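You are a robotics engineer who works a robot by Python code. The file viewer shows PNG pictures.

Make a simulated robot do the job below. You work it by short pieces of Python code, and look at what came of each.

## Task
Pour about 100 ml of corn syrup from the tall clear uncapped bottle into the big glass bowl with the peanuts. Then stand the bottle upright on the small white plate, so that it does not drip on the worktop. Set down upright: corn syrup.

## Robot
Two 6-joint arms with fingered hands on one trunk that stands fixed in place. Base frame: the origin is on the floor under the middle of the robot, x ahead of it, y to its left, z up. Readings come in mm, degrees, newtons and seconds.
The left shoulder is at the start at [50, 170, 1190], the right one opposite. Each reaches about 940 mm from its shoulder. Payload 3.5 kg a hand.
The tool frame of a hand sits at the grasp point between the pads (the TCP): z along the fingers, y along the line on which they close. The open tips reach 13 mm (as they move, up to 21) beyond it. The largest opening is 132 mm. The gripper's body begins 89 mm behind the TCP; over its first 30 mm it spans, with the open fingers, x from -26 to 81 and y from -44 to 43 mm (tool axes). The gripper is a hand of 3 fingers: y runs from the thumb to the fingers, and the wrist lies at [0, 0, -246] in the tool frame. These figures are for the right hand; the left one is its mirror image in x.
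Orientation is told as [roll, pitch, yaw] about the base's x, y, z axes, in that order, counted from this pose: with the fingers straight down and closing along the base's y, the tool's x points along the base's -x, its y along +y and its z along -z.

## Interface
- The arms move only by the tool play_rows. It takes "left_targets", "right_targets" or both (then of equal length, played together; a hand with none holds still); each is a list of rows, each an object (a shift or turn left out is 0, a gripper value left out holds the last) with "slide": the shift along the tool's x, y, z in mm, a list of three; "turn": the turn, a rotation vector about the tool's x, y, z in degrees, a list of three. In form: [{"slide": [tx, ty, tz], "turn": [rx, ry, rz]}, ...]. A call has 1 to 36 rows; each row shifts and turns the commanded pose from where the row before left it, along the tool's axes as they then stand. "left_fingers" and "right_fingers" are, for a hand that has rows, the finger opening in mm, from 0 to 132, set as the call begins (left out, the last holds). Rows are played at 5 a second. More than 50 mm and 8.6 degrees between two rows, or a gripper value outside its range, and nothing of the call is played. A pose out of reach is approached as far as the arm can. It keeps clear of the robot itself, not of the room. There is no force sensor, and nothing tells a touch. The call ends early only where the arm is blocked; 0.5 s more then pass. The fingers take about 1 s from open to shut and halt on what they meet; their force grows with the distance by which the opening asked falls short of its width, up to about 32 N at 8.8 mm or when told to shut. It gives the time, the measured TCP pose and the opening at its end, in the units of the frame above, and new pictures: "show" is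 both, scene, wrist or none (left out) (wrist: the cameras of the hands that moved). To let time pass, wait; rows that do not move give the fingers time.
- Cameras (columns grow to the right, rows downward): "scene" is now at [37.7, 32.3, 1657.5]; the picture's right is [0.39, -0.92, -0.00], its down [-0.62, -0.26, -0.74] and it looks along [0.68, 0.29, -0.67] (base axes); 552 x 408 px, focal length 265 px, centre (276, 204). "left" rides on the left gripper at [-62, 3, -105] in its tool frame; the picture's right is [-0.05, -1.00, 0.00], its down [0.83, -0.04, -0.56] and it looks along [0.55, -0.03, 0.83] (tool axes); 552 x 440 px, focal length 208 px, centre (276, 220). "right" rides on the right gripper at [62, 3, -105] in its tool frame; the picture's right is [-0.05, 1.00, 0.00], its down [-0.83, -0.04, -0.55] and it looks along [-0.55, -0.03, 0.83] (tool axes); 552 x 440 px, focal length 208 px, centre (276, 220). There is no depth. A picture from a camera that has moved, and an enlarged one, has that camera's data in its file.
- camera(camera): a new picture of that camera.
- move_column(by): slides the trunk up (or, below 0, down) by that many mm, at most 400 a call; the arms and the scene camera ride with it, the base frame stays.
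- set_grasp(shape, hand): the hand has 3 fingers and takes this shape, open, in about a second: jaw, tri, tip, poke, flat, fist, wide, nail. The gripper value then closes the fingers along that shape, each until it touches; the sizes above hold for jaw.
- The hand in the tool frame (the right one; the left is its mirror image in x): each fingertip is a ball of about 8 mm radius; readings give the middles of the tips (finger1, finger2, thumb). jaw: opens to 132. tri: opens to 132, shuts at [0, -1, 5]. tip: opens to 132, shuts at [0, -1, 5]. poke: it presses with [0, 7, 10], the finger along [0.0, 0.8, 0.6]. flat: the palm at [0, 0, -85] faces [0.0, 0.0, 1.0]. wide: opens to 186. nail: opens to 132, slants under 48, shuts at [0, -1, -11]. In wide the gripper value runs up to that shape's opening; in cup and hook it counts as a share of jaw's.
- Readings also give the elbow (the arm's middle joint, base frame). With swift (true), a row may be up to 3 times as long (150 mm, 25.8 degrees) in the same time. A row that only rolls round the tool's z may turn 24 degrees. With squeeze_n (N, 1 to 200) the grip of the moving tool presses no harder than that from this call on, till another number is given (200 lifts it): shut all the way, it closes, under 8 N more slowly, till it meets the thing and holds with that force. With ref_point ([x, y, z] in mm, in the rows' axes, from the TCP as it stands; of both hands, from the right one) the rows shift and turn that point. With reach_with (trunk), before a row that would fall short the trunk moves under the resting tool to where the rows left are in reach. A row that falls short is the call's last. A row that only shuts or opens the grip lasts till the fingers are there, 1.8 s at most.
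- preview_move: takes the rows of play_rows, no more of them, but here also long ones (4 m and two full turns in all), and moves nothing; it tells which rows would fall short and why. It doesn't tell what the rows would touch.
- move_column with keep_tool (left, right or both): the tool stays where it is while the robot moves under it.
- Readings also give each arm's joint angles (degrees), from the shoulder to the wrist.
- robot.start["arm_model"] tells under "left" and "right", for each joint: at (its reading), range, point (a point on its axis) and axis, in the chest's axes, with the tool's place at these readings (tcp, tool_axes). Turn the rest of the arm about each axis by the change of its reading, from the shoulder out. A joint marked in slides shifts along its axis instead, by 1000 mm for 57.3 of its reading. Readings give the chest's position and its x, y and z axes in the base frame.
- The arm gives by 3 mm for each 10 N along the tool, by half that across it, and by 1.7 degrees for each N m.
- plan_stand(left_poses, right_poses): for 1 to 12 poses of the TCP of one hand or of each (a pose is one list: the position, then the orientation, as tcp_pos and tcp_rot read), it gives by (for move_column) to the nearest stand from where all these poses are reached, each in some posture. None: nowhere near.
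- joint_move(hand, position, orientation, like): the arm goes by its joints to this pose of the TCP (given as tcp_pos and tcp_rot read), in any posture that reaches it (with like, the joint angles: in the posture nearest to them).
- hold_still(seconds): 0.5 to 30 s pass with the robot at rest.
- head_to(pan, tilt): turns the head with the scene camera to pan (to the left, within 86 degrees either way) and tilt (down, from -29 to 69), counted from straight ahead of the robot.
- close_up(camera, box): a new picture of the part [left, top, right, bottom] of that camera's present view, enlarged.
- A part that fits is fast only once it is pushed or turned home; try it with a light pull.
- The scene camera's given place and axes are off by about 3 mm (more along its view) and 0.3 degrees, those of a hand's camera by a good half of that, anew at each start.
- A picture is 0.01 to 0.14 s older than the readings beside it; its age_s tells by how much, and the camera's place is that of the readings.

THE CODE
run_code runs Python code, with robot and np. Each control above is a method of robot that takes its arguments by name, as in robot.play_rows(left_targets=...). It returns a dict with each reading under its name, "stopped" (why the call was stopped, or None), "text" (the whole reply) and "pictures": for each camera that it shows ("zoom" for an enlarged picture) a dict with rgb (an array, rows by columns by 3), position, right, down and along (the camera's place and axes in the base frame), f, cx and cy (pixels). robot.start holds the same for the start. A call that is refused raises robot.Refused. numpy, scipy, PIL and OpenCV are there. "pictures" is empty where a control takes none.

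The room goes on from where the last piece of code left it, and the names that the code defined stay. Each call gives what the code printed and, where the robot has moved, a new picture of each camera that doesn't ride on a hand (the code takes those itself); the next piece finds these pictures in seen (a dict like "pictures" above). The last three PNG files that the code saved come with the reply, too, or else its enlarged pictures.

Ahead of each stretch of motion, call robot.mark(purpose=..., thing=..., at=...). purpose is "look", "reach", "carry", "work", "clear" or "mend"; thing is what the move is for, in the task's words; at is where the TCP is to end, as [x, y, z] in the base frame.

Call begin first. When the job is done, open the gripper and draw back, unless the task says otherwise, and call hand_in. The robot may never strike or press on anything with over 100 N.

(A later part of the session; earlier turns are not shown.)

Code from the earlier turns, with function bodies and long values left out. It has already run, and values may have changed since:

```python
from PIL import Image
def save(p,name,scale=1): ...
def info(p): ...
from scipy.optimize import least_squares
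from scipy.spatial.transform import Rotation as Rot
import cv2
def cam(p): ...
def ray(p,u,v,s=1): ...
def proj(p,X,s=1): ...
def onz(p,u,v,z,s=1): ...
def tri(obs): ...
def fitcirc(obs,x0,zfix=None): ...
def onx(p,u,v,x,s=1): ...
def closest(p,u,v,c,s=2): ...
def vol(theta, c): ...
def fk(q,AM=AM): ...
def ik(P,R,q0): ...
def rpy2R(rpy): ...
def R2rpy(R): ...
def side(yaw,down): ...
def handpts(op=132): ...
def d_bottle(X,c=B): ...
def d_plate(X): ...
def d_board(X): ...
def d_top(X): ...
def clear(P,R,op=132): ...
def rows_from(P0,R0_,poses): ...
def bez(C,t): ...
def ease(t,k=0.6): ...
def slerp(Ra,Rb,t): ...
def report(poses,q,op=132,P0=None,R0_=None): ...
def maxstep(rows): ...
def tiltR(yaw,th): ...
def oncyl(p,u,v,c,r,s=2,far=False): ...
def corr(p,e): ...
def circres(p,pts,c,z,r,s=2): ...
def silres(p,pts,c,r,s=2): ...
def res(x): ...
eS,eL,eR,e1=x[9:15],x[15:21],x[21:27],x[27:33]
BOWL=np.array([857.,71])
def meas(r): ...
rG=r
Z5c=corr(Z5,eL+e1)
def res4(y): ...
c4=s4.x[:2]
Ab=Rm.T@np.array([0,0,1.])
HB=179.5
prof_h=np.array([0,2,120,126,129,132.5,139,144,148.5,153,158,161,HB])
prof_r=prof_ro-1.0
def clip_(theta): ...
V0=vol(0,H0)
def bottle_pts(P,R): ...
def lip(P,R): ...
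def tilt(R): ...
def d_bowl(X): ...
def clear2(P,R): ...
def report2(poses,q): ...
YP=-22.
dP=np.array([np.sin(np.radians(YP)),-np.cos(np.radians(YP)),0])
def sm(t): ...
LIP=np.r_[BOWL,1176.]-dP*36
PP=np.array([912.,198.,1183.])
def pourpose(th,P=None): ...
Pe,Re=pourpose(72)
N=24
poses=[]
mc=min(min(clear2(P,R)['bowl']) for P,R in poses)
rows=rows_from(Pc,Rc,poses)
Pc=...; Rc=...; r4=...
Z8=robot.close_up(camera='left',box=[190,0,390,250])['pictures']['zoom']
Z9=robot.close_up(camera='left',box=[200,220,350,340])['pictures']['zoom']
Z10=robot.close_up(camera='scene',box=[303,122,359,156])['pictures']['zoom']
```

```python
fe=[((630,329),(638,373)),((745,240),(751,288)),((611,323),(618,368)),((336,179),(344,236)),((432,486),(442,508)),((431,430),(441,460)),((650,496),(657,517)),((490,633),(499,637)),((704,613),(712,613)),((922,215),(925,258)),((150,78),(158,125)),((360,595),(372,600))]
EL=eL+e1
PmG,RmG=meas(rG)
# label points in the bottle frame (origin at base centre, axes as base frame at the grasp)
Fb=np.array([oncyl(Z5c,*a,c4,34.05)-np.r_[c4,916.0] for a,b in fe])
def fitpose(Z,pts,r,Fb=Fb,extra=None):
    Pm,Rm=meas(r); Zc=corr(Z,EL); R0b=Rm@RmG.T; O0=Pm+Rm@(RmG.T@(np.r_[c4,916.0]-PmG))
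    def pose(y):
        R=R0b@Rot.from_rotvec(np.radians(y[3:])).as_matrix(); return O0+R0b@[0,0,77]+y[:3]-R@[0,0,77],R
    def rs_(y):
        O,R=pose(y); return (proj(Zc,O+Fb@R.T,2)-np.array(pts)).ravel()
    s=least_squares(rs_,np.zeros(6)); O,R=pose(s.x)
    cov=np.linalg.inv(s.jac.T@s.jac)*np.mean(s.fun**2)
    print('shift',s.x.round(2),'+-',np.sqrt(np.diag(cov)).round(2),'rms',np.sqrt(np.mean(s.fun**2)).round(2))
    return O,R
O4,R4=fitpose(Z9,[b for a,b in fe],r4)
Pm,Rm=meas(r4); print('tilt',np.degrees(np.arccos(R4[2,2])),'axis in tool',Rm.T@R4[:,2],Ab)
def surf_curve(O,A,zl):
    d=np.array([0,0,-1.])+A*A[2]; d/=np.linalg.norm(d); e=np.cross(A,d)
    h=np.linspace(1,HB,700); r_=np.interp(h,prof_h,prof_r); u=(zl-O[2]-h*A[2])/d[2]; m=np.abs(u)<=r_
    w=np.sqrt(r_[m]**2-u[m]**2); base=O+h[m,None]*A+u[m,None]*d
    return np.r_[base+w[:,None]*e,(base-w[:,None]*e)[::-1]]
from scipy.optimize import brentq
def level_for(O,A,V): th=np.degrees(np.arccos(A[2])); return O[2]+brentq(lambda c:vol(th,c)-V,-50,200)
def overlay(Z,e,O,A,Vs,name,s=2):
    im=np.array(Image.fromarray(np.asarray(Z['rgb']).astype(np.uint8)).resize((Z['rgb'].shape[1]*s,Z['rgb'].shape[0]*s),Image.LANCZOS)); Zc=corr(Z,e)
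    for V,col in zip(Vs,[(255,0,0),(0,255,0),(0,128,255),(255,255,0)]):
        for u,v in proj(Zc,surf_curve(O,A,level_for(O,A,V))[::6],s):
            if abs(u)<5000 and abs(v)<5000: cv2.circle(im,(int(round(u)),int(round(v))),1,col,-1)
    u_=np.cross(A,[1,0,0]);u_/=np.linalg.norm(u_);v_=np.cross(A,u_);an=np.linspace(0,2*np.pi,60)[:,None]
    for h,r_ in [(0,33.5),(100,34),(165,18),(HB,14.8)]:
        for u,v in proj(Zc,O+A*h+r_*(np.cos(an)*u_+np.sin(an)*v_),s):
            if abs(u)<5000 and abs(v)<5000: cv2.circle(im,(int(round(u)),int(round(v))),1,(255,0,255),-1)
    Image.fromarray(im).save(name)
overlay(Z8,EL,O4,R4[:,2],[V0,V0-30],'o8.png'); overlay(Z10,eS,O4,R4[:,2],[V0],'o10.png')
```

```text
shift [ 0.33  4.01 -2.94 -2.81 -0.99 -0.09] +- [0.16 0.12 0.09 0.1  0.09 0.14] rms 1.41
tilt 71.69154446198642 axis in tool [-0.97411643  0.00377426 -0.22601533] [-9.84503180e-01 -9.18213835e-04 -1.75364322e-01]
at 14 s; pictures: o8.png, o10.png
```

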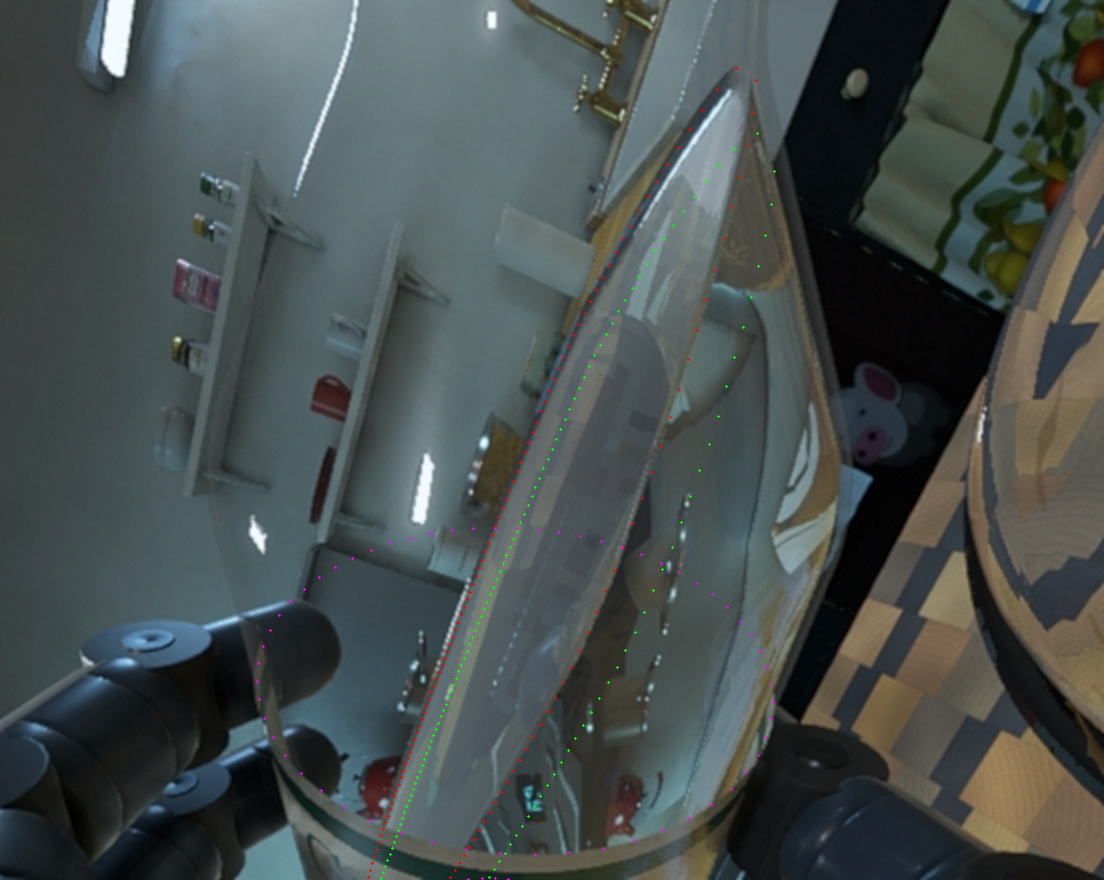

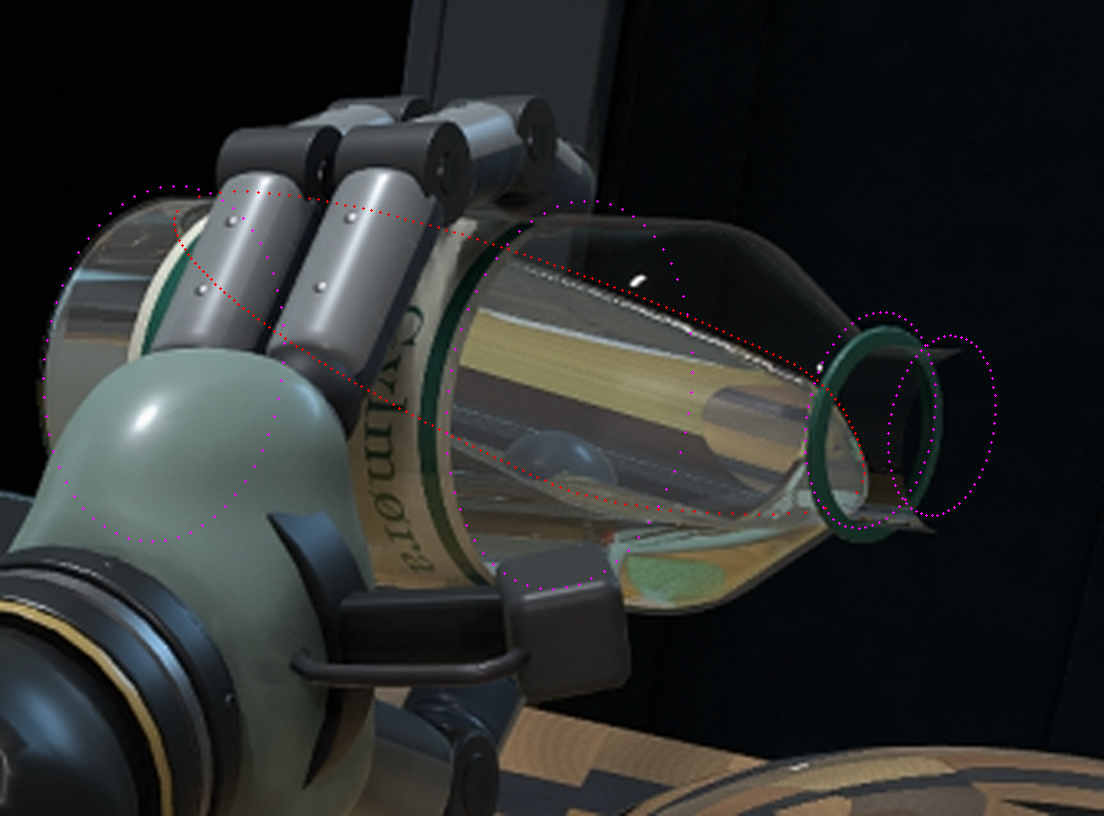

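```python
Pm,Rm=meas(r4); Ot=Rm.T@(O4-Pm); At=Rm.T@R4[:,2]
Ob,Ab=Ot.copy(),At.copy()
robot.mark(purpose='work',thing='pour corn syrup into the glass bowl',at=PP.round().tolist())
poses=[pourpose(t,PP+dP*s_) for t,s_ in zip((74,77,79.5,81.5,82.6,83),(1,3,4,4,4,4))]
print(lip(*poses[-1]),clear2(*poses[-1]))
rows=rows_from(Pc,Rc,poses)
r=robot.play_rows(left_targets=rows); Pc,Rc=poses[-1]
log=[]
def snap(r):
    z=robot.close_up(camera='left',box=[190,0,390,250]); s=robot.close_up(camera='scene',box=[295,125,400,215])
    log.append((r,z['pictures']['zoom'],s['pictures']['zoom'],z.get('time_s'))); print(r['time_s'],z.get('time_s'),r['left_tcp_pos'],r['left_opening'],round(tilt(meas(r)[1]),2))
snap(r)
r=robot.hold_still(seconds=2); snap(r)
def ov(k,name,Vs):
    r_,z,s,t=log[k]; Pm,Rm=meas(r_); overlay(z,EL,Pm+Rm@Ob,Rm@Ab,Vs,name)
save(log[-1][2],'s1.png',2); ov(0,'p0.png',[V0,V0-30,V0-60,V0-90]); ov(1,'p1.png',[V0,V0-30,V0-60,V0-90])
```

```text
[ 863.79481761  105.97768356 1181.33743289] {'bowl': (20, 46), 'plate': (190, 314), 'board': (137, 162), 'top': (200, 225)}
15.9 None [909.3, 193.0, 1183.4] 56.2 82.87
18.1 None [909.3, 193.0, 1183.5] 56.2 82.96
at 18 s; pictures: scene, s1.png, p0.png, p1.png
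```

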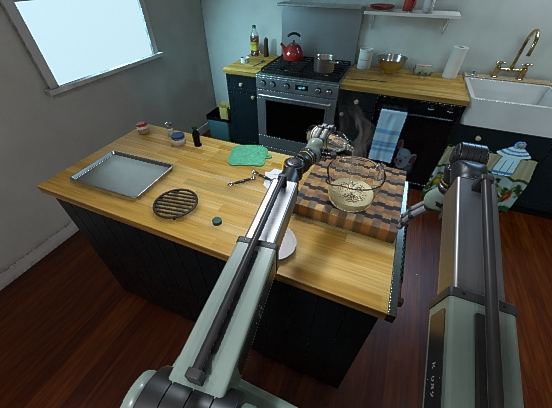

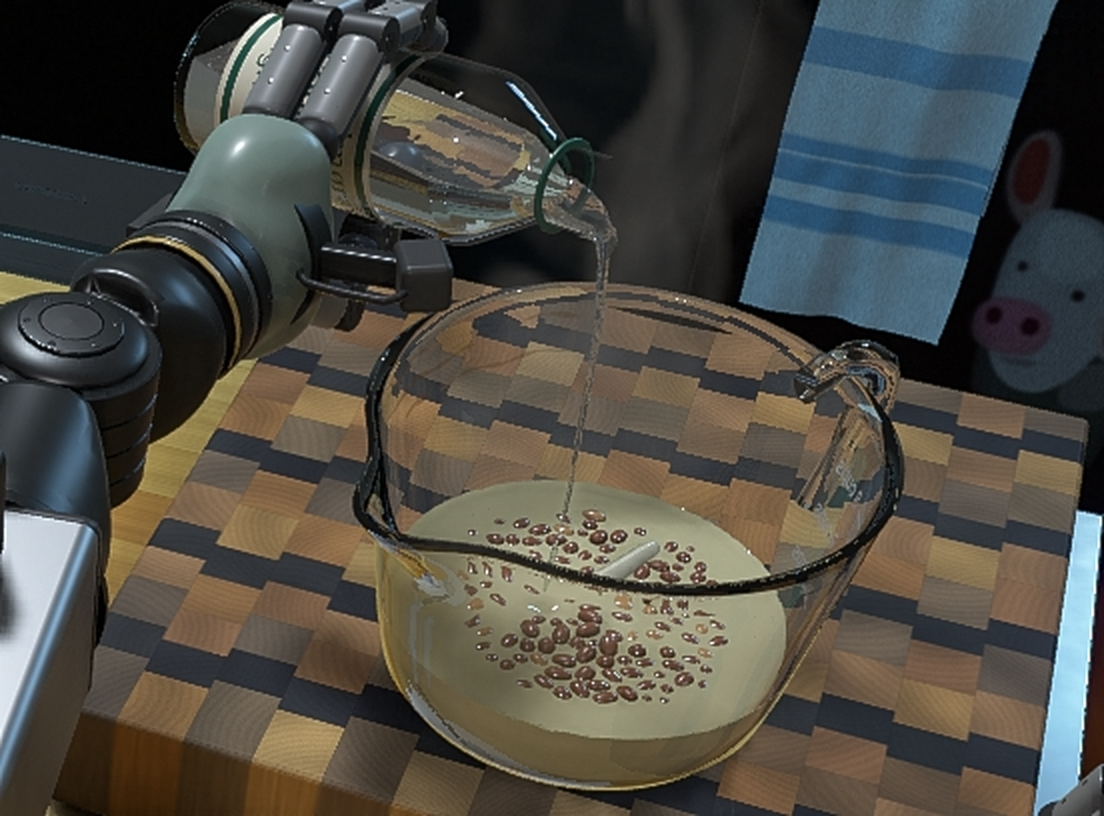

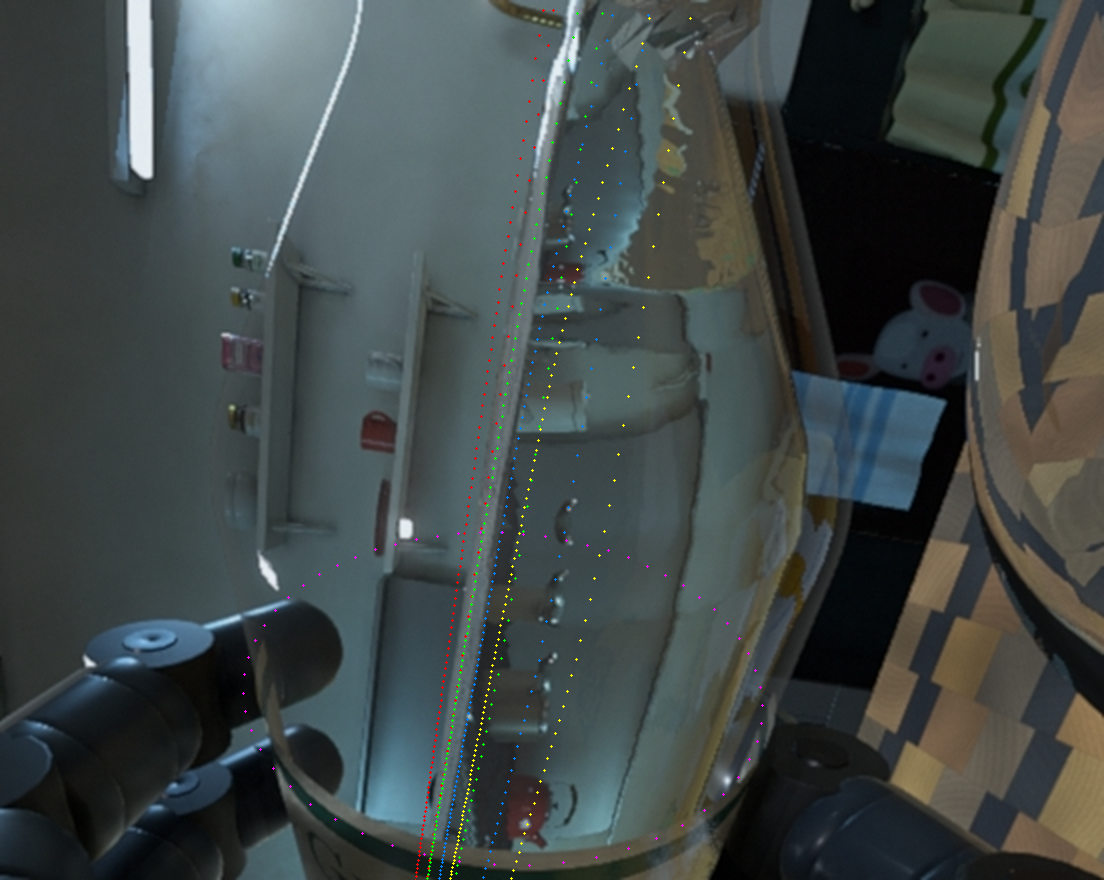

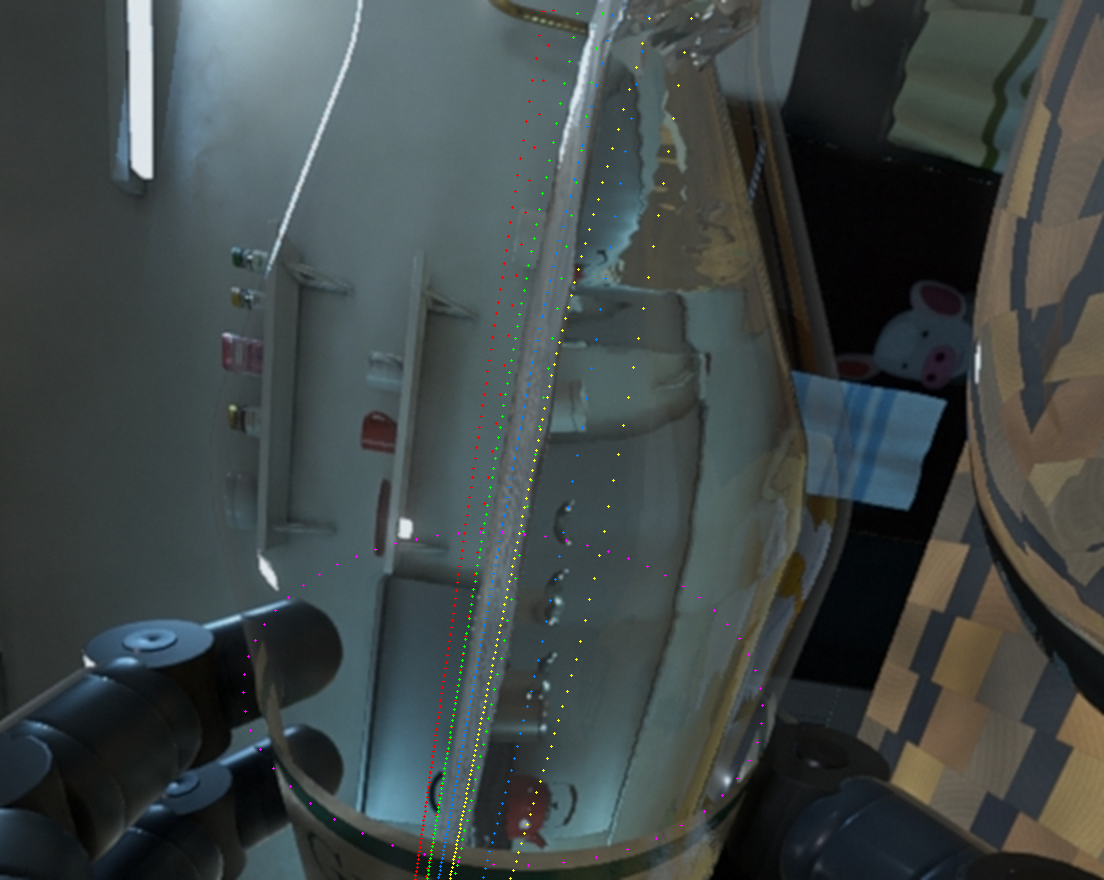

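```python
r=robot.hold_still(seconds=0.5); snap(r)
from scipy.ndimage import gaussian_filter, map_coordinates
def est(r_,z,lo=-10,hi=140,show=False):
    Pm,Rm=meas(r_); O=Pm+Rm@Ob; A=Rm@Ab; zc=corr(z,EL)
    g=np.asarray(z['rgb']).astype(float); G=np.sqrt(sum(gaussian_filter(g[...,c],(2,0.8),order=(0,1))**2 for c in range(3))); G=np.minimum(G,8)
    Vs=np.arange(lo,hi,1.); th=np.degrees(np.arccos(A[2]))
    cs=np.linspace(clip_(th)-15,clip_(th)+25,41); vv=[vol(th,c) for c in cs]; sc=[]
    for V in Vs:
        C=surf_curve(O,A,O[2]+np.interp(V0-V,vv,cs)); U=proj(zc,C); n=len(U)//2; s=[]
        for part in (U[:n],U[n:]):
            m=(part[:,1]>60)&(part[:,1]<410); s.append(map_coordinates(G,[part[m,1],part[m,0]],order=1).mean() if m.sum()>5 else 0)
        sc.append(s)
    sc=np.array(sc); return Vs[np.argmax(sc.sum(1))],Vs[np.argmax(sc[:,0])],Vs[np.argmax(sc[:,1])],sc.sum(1).max().round(1)
print(est(r4,Z8))
for l in log: print(l[0]['time_s'],est(l[0],l[1]))
ov(2,'p2.png',[V0-40,V0-60,V0-80,V0-100]); save(log[-1][2],'s1.png',2)
```

```text
22.7 None [909.3, 193.0, 1183.5] 56.2 82.96
(np.float64(0.0), np.float64(5.0), np.float64(-1.0), np.float64(13.8))
15.9 (np.float64(12.0), np.float64(20.0), np.float64(12.0), np.float64(14.2))
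18.1 (np.float64(36.0), np.float64(45.0), np.float64(33.0), np.float64(12.3))
22.7 (np.float64(41.0), np.float64(46.0), np.float64(40.0), np.float64(12.4))
at 23 s; pictures: scene, p2.png, s1.png
```

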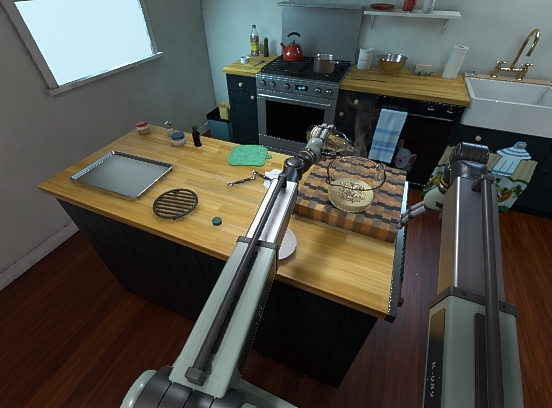

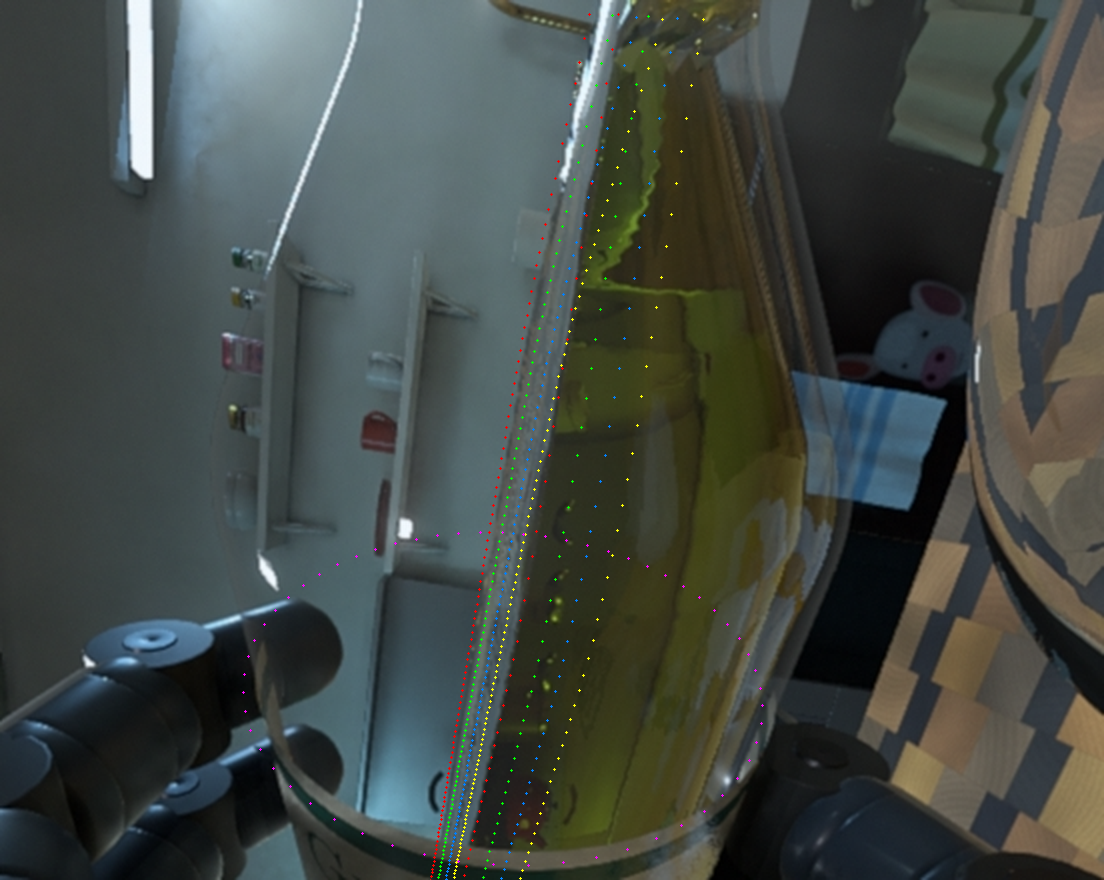

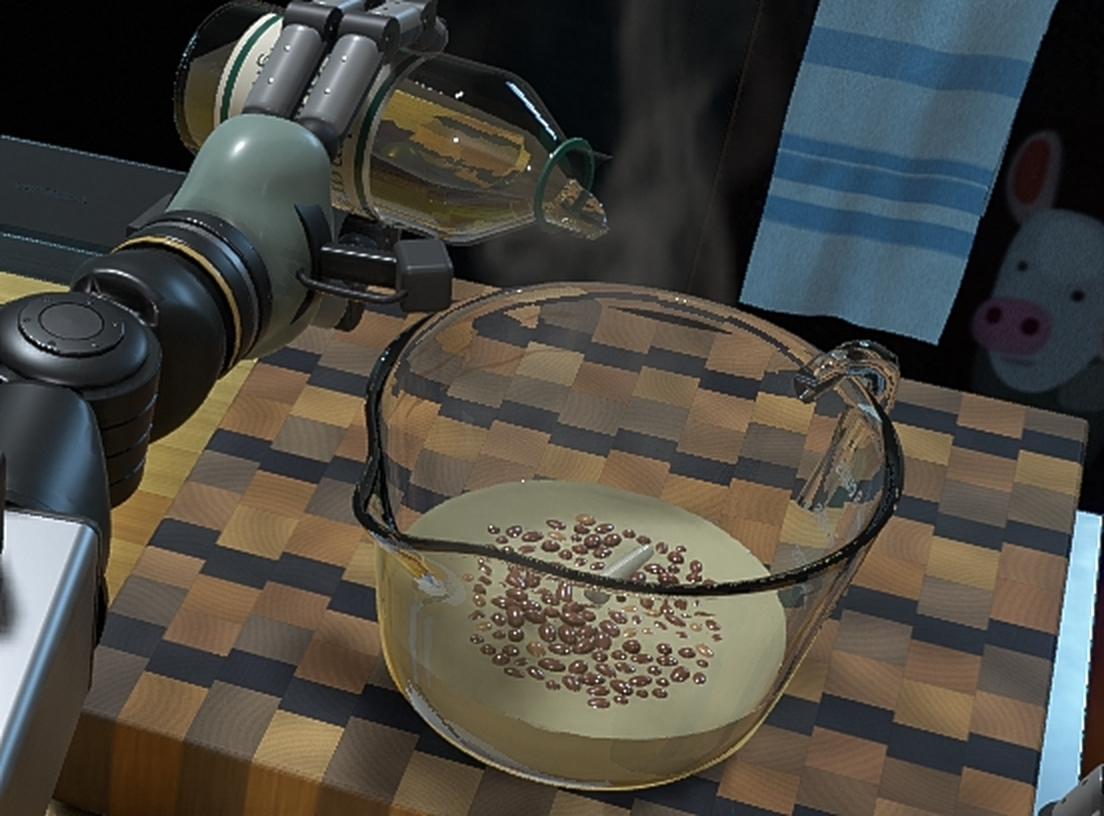

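```python
hd=brentq(lambda h:V0-vol(82.96,clip_(82.96)+h)-41,0,15); thT=brentq(lambda t:V0-vol(t,clip_(t)+hd)-100,80,92); print(hd,thT)
thc=83+(thT-82.96)
poses=[pourpose(83+(thc-83)*t,PP+dP*4) for t in (0.3,0.7,1.0)]
r=robot.play_rows(left_targets=rows_from(Pc,Rc,poses)); Pc,Rc=poses[-1]
snap(r); print(est(log[-1][0],log[-1][1]))
for k in range(3):
    r=robot.hold_still(seconds=1.2); snap(r); e_=est(log[-1][0],log[-1][1]); print(e_)
    if e_[0]>97: break
ov(len(log)-1,'p2.png',[V0-60,V0-80,V0-100,V0-120]); save(log[-1][2],'s1.png',2)
```

```text
7.11487062393499 86.27053356513956
27.8 None [909.2, 193.4, 1183.9] 56.2 86.02
(np.float64(41.0), np.float64(98.0), np.float64(40.0), np.float64(9.2))
29.4 None [909.2, 193.3, 1183.9] 56.2 86.02
(np.float64(40.0), np.float64(98.0), np.float64(40.0), np.float64(8.8))
30.8 None [909.2, 193.3, 1183.9] 56.2 86.02
(np.float64(39.0), np.float64(97.0), np.float64(39.0), np.float64(9.2))
32.4 None [909.2, 193.3, 1183.9] 56.2 86.02
(np.float64(40.0), np.float64(93.0), np.float64(40.0), np.float64(9.2))
at 33 s; pictures: scene, p2.png, s1.png
```

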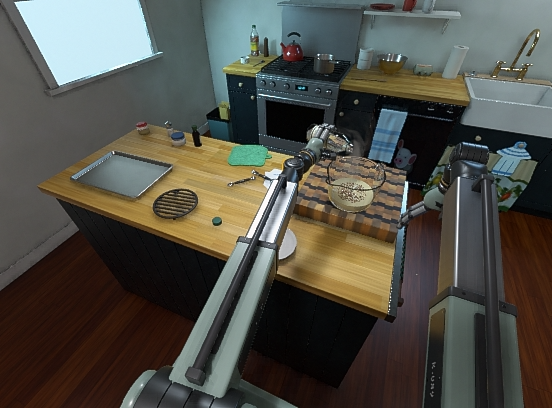

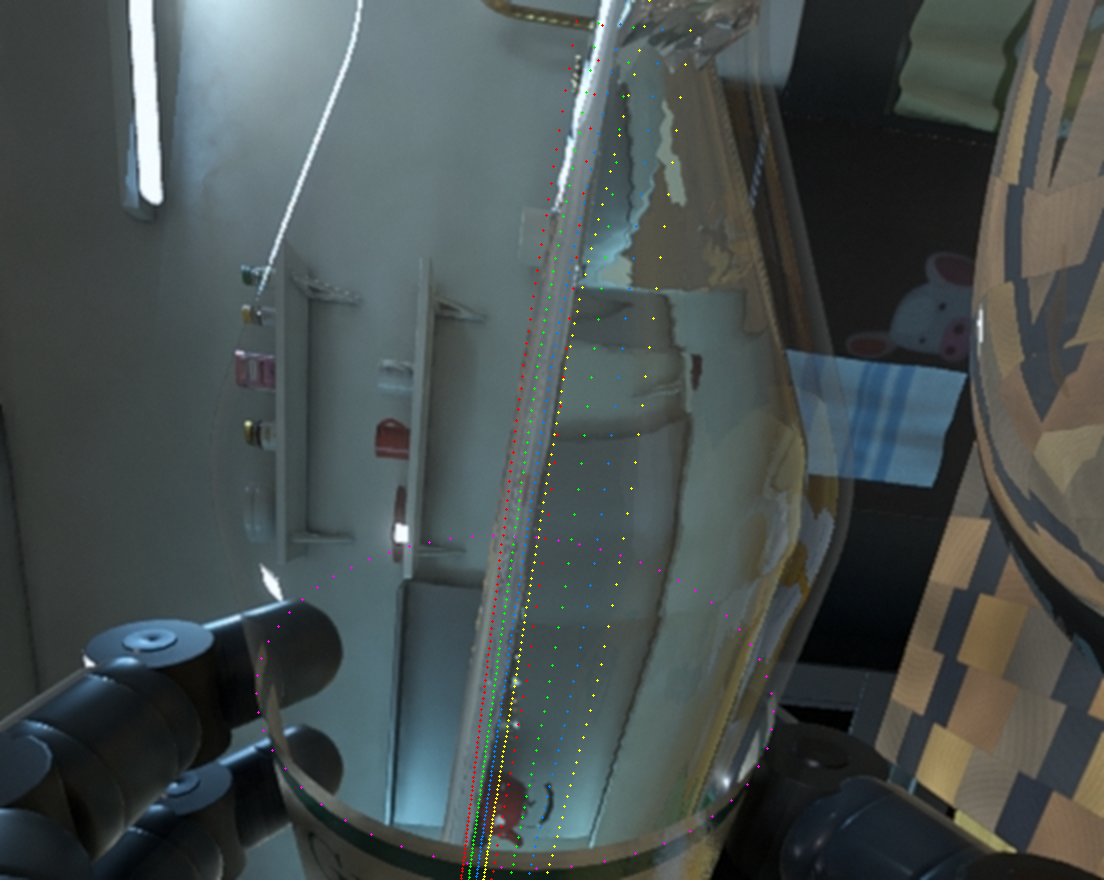

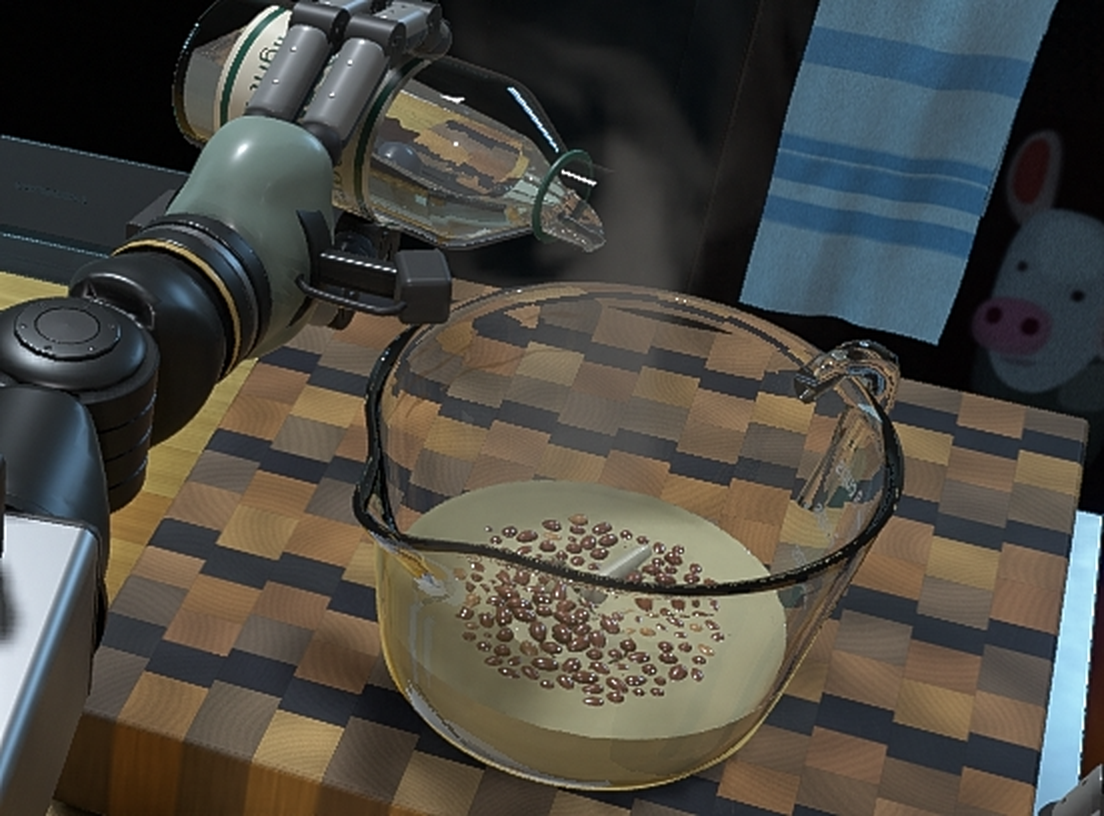

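```python
r=robot.camera(camera='left'); print(r['text'])
Zm=robot.close_up(camera='scene',box=[315,125,365,162])['pictures']['zoom']; save(Zm,'zm.png',2)
zz=robot.close_up(camera='left',box=[190,0,390,250])['pictures']['zoom']
Image.fromarray(np.hstack([np.asarray(l[1]['rgb'])[:,190:440] for l in log]+[np.asarray(zz['rgb'])[:,190:440]]).astype(np.uint8)).save('strip.png')
Image.fromarray(np.hstack([np.asarray(l[2]['rgb'])[:,170:420] for l in log]).astype(np.uint8)).save('strip2.png')
print([(l[0]['time_s'],l[1]['age_s']) for l in log])
```

```text
taken
[(15.9, 0.131), (18.1, 0.124), (22.7, 0.102), (27.8, 0.112), (29.4, 0.129), (30.8, 0.116), (32.4, 0.123)]
at 37 s; pictures: zm.png, strip.png, strip2.png
```

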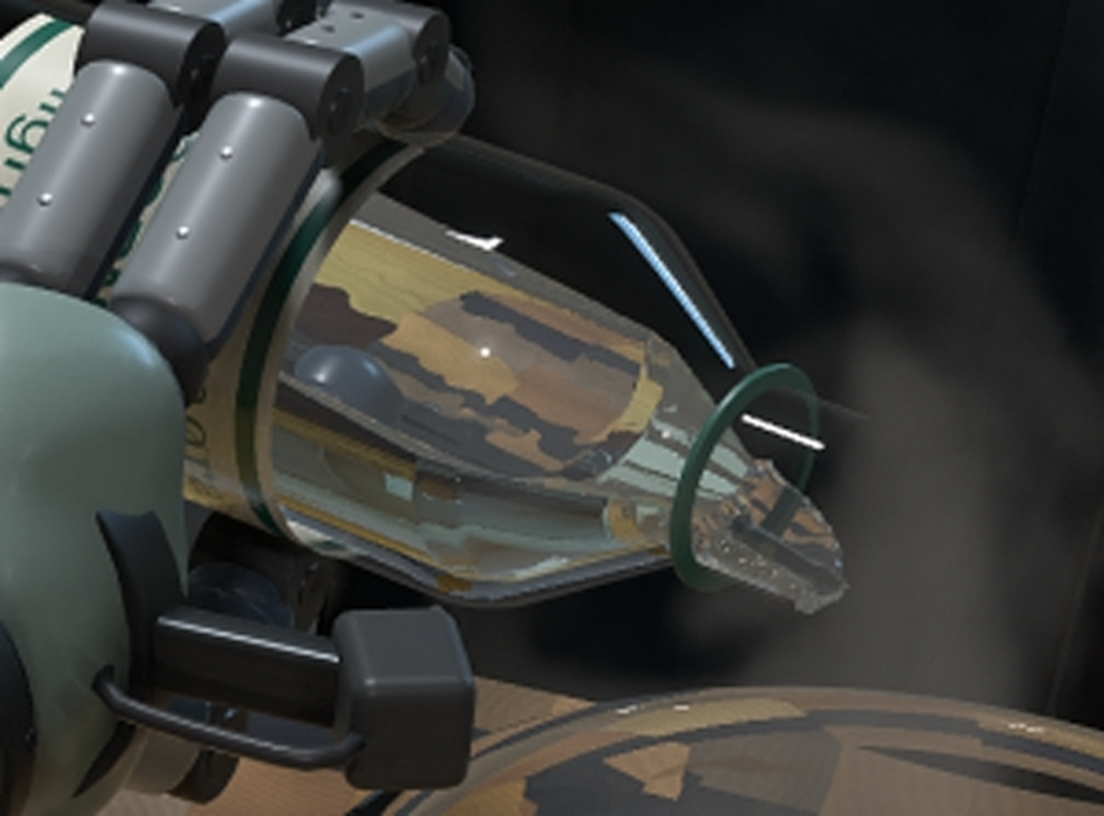

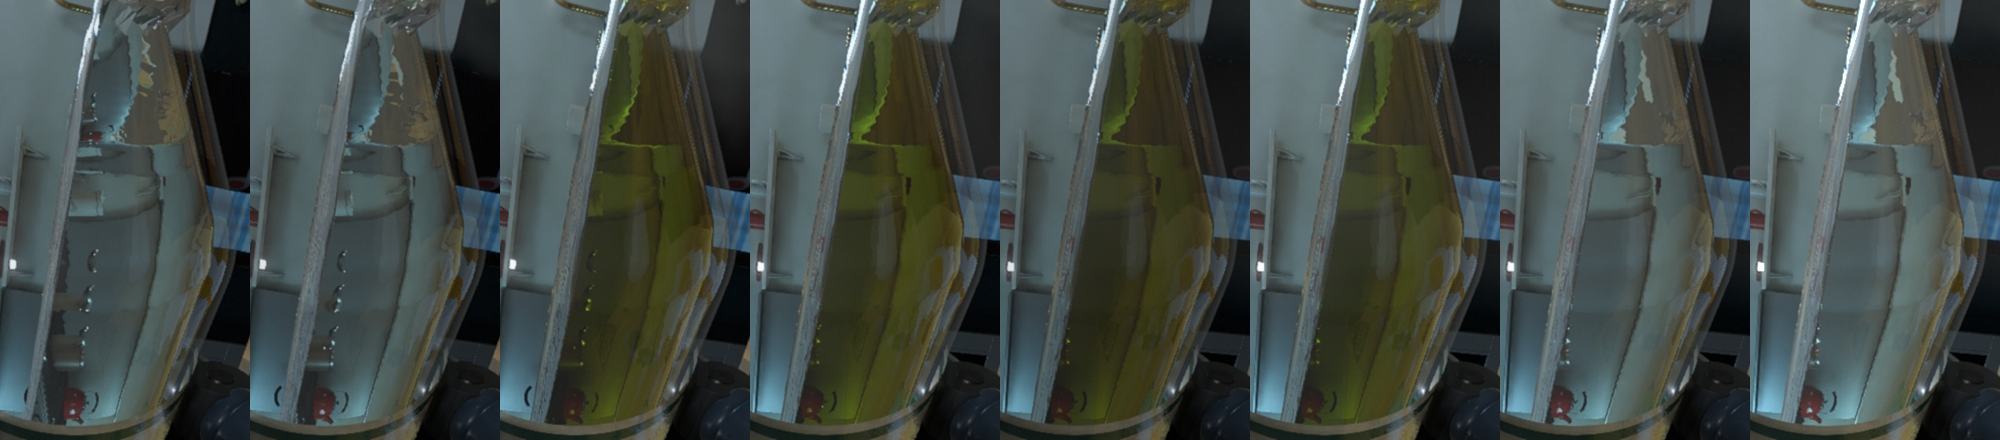

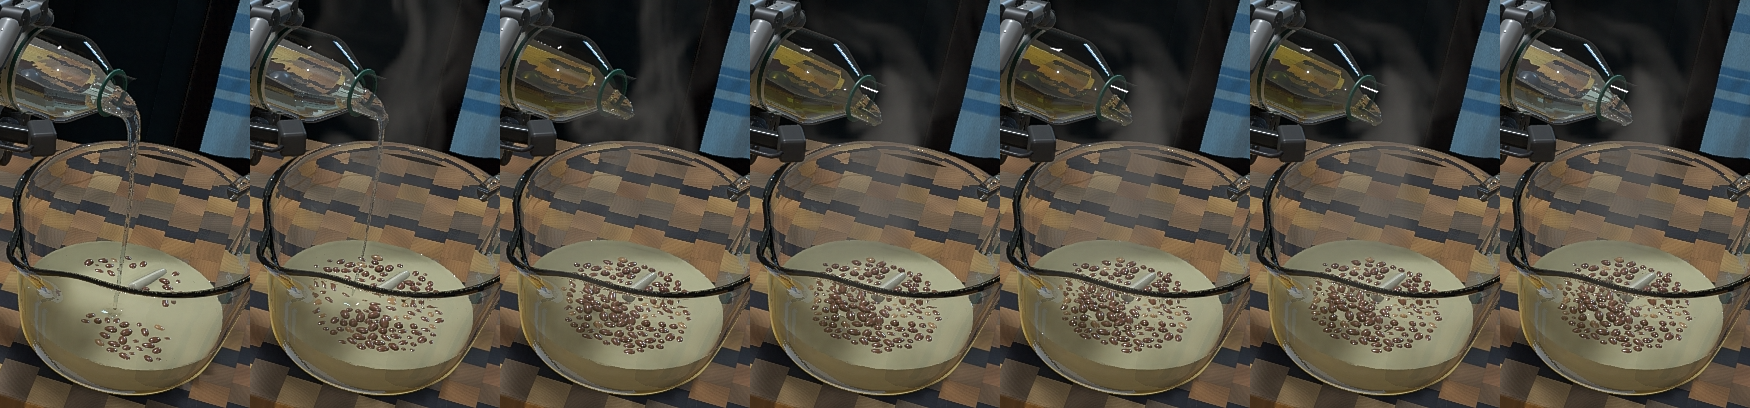

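```python
zz2=robot.close_up(camera='left',box=[190,0,390,250])['pictures']['zoom']
def edges(z,rowsv=(110,170,230,290,350,400)):
    g=np.asarray(z['rgb']).astype(float); G=np.sqrt(sum(gaussian_filter(g[...,c],(1.5,0.7),order=(0,1))**2 for c in range(3))); out=[]
    for v in rowsv:
        u0=int(296-(v-90)*0.18); seg=G[v,u0-7:u0+9]; i=np.argmax(seg[1:-1])+1
        out.append(round(u0-7+i+0.5*(seg[i-1]-seg[i+1])/(seg[i-1]-2*seg[i]+seg[i+1]-1e-9),1))
    return out
for l in log[1:]: print(l[0]['time_s'],edges(l[1]))
print(edges(zz),edges(zz2))
Image.fromarray(np.hstack([np.asarray(z['rgb'])[:,200:340] for z in (log[2][1],log[3][1],log[6][1],zz2)]).astype(np.uint8)).resize((1120,880),Image.LANCZOS).save('strip.png')
Zs=robot.close_up(camera='scene',box=[295,125,400,215])['pictures']['zoom']; save(Zs,'s1.png',2)
```

```text
18.1 [np.float64(288.2), np.float64(278.5), np.float64(268.1), np.float64(258.0), np.float64(248.1), np.float64(237.5)]
22.7 [np.float64(290.9), np.float64(282.9), np.float64(271.8), np.float64(260.1), np.float64(250.7), np.float64(239.4)]
27.8 [np.float64(290.8), np.float64(282.9), np.float64(271.6), np.float64(259.3), np.float64(250.9), np.float64(236.7)]
29.4 [np.float64(290.8), np.float64(282.8), np.float64(271.6), np.float64(259.1), np.float64(250.9), np.float64(236.8)]
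30.8 [np.float64(290.8), np.float64(282.9), np.float64(271.7), np.float64(259.2), np.float64(250.9), np.float64(236.8)]
32.4 [np.float64(290.7), np.float64(282.7), np.float64(271.9), np.float64(261.9), np.float64(255.6), np.float64(240.0)]
[np.float64(290.7), np.float64(282.7), np.float64(271.9), np.float64(261.9), np.float64(250.7), np.float64(240.0)] [np.float64(290.7), np.float64(282.7), np.float64(271.9), np.float64(261.8), np.float64(255.7), np.float64(240.0)]
at 41 s; pictures: strip.png, s1.png
```

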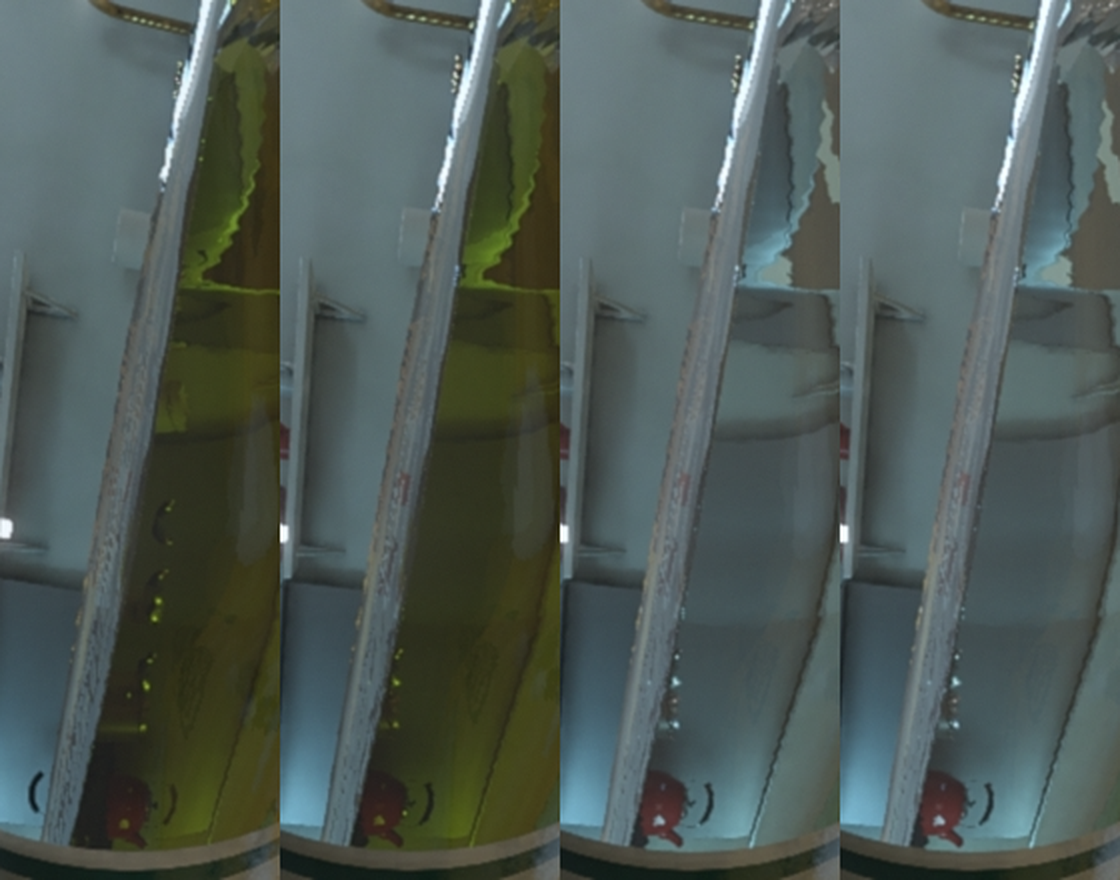

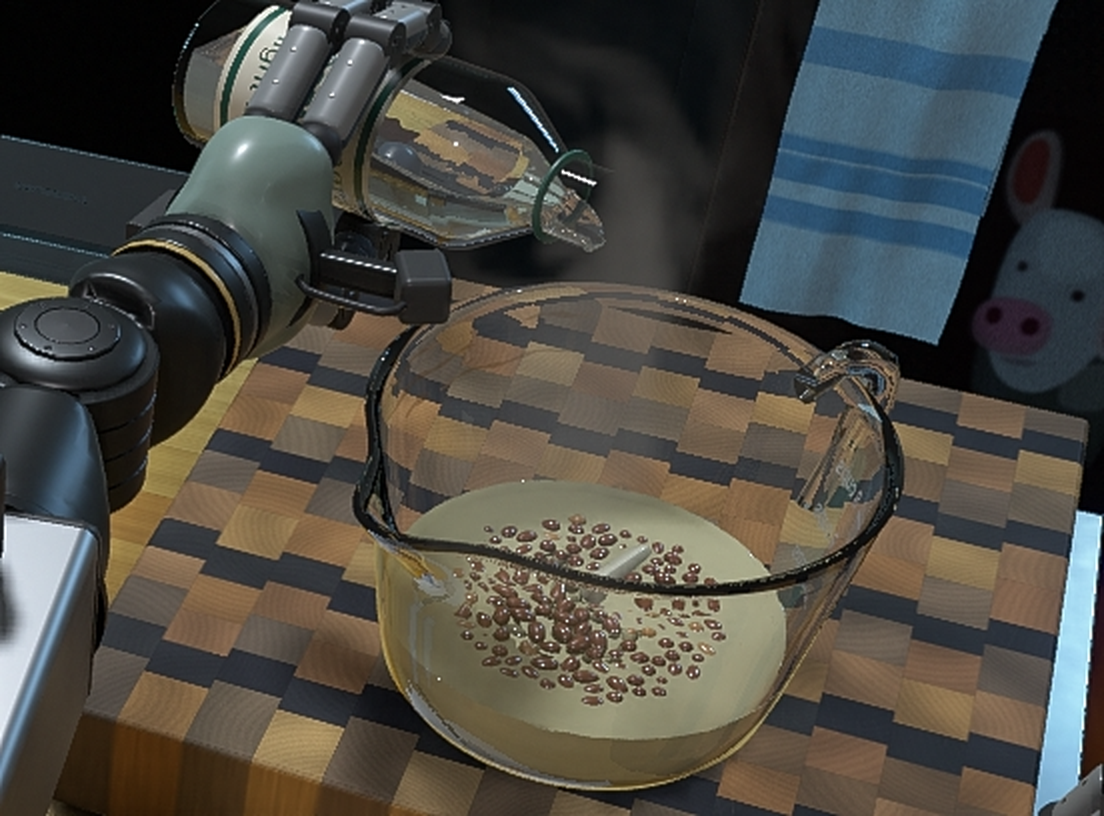

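```python
robot.mark(purpose='work',thing='pour corn syrup into the glass bowl',at=(PP+dP*2).round().tolist())
poses=[pourpose(t,PP+dP*s_+[0,0,dz]) for t,s_,dz in zip((84.5,81,77,73.5,71,70),(4,4,3,2,2,2),(0,0,1,2,2,2))]
print([clear2(*p)['bowl'] for p in poses])
r=robot.play_rows(left_targets=rows_from(Pc,Rc,poses)); Pc,Rc=poses[-1]
snap(r); print(est(log[-1][0],log[-1][1]))
r=robot.hold_still(seconds=1.5); snap(r); print(est(log[-1][0],log[-1][1]))
ov(len(log)-2,'p1.png',[V0,V0-20,V0-40,V0-60]);ov(len(log)-1,'p2.png',[V0,V0-20,V0-40,V0-60]); save(log[-1][2],'s1.png',2)
```

```text
[(20, 46), (19, 47), (19, 49), (20, 51), (20, 52), (20, 52)]
43.1 None [909.5, 194.2, 1187.0] 56.2 69.58
(np.float64(16.0), np.float64(30.0), np.float64(16.0), np.float64(11.1))
44.9 None [909.6, 193.9, 1187.0] 56.2 69.58
(np.float64(30.0), np.float64(30.0), np.float64(28.0), np.float64(9.4))
at 45 s; pictures: scene, p1.png, p2.png, s1.png
```

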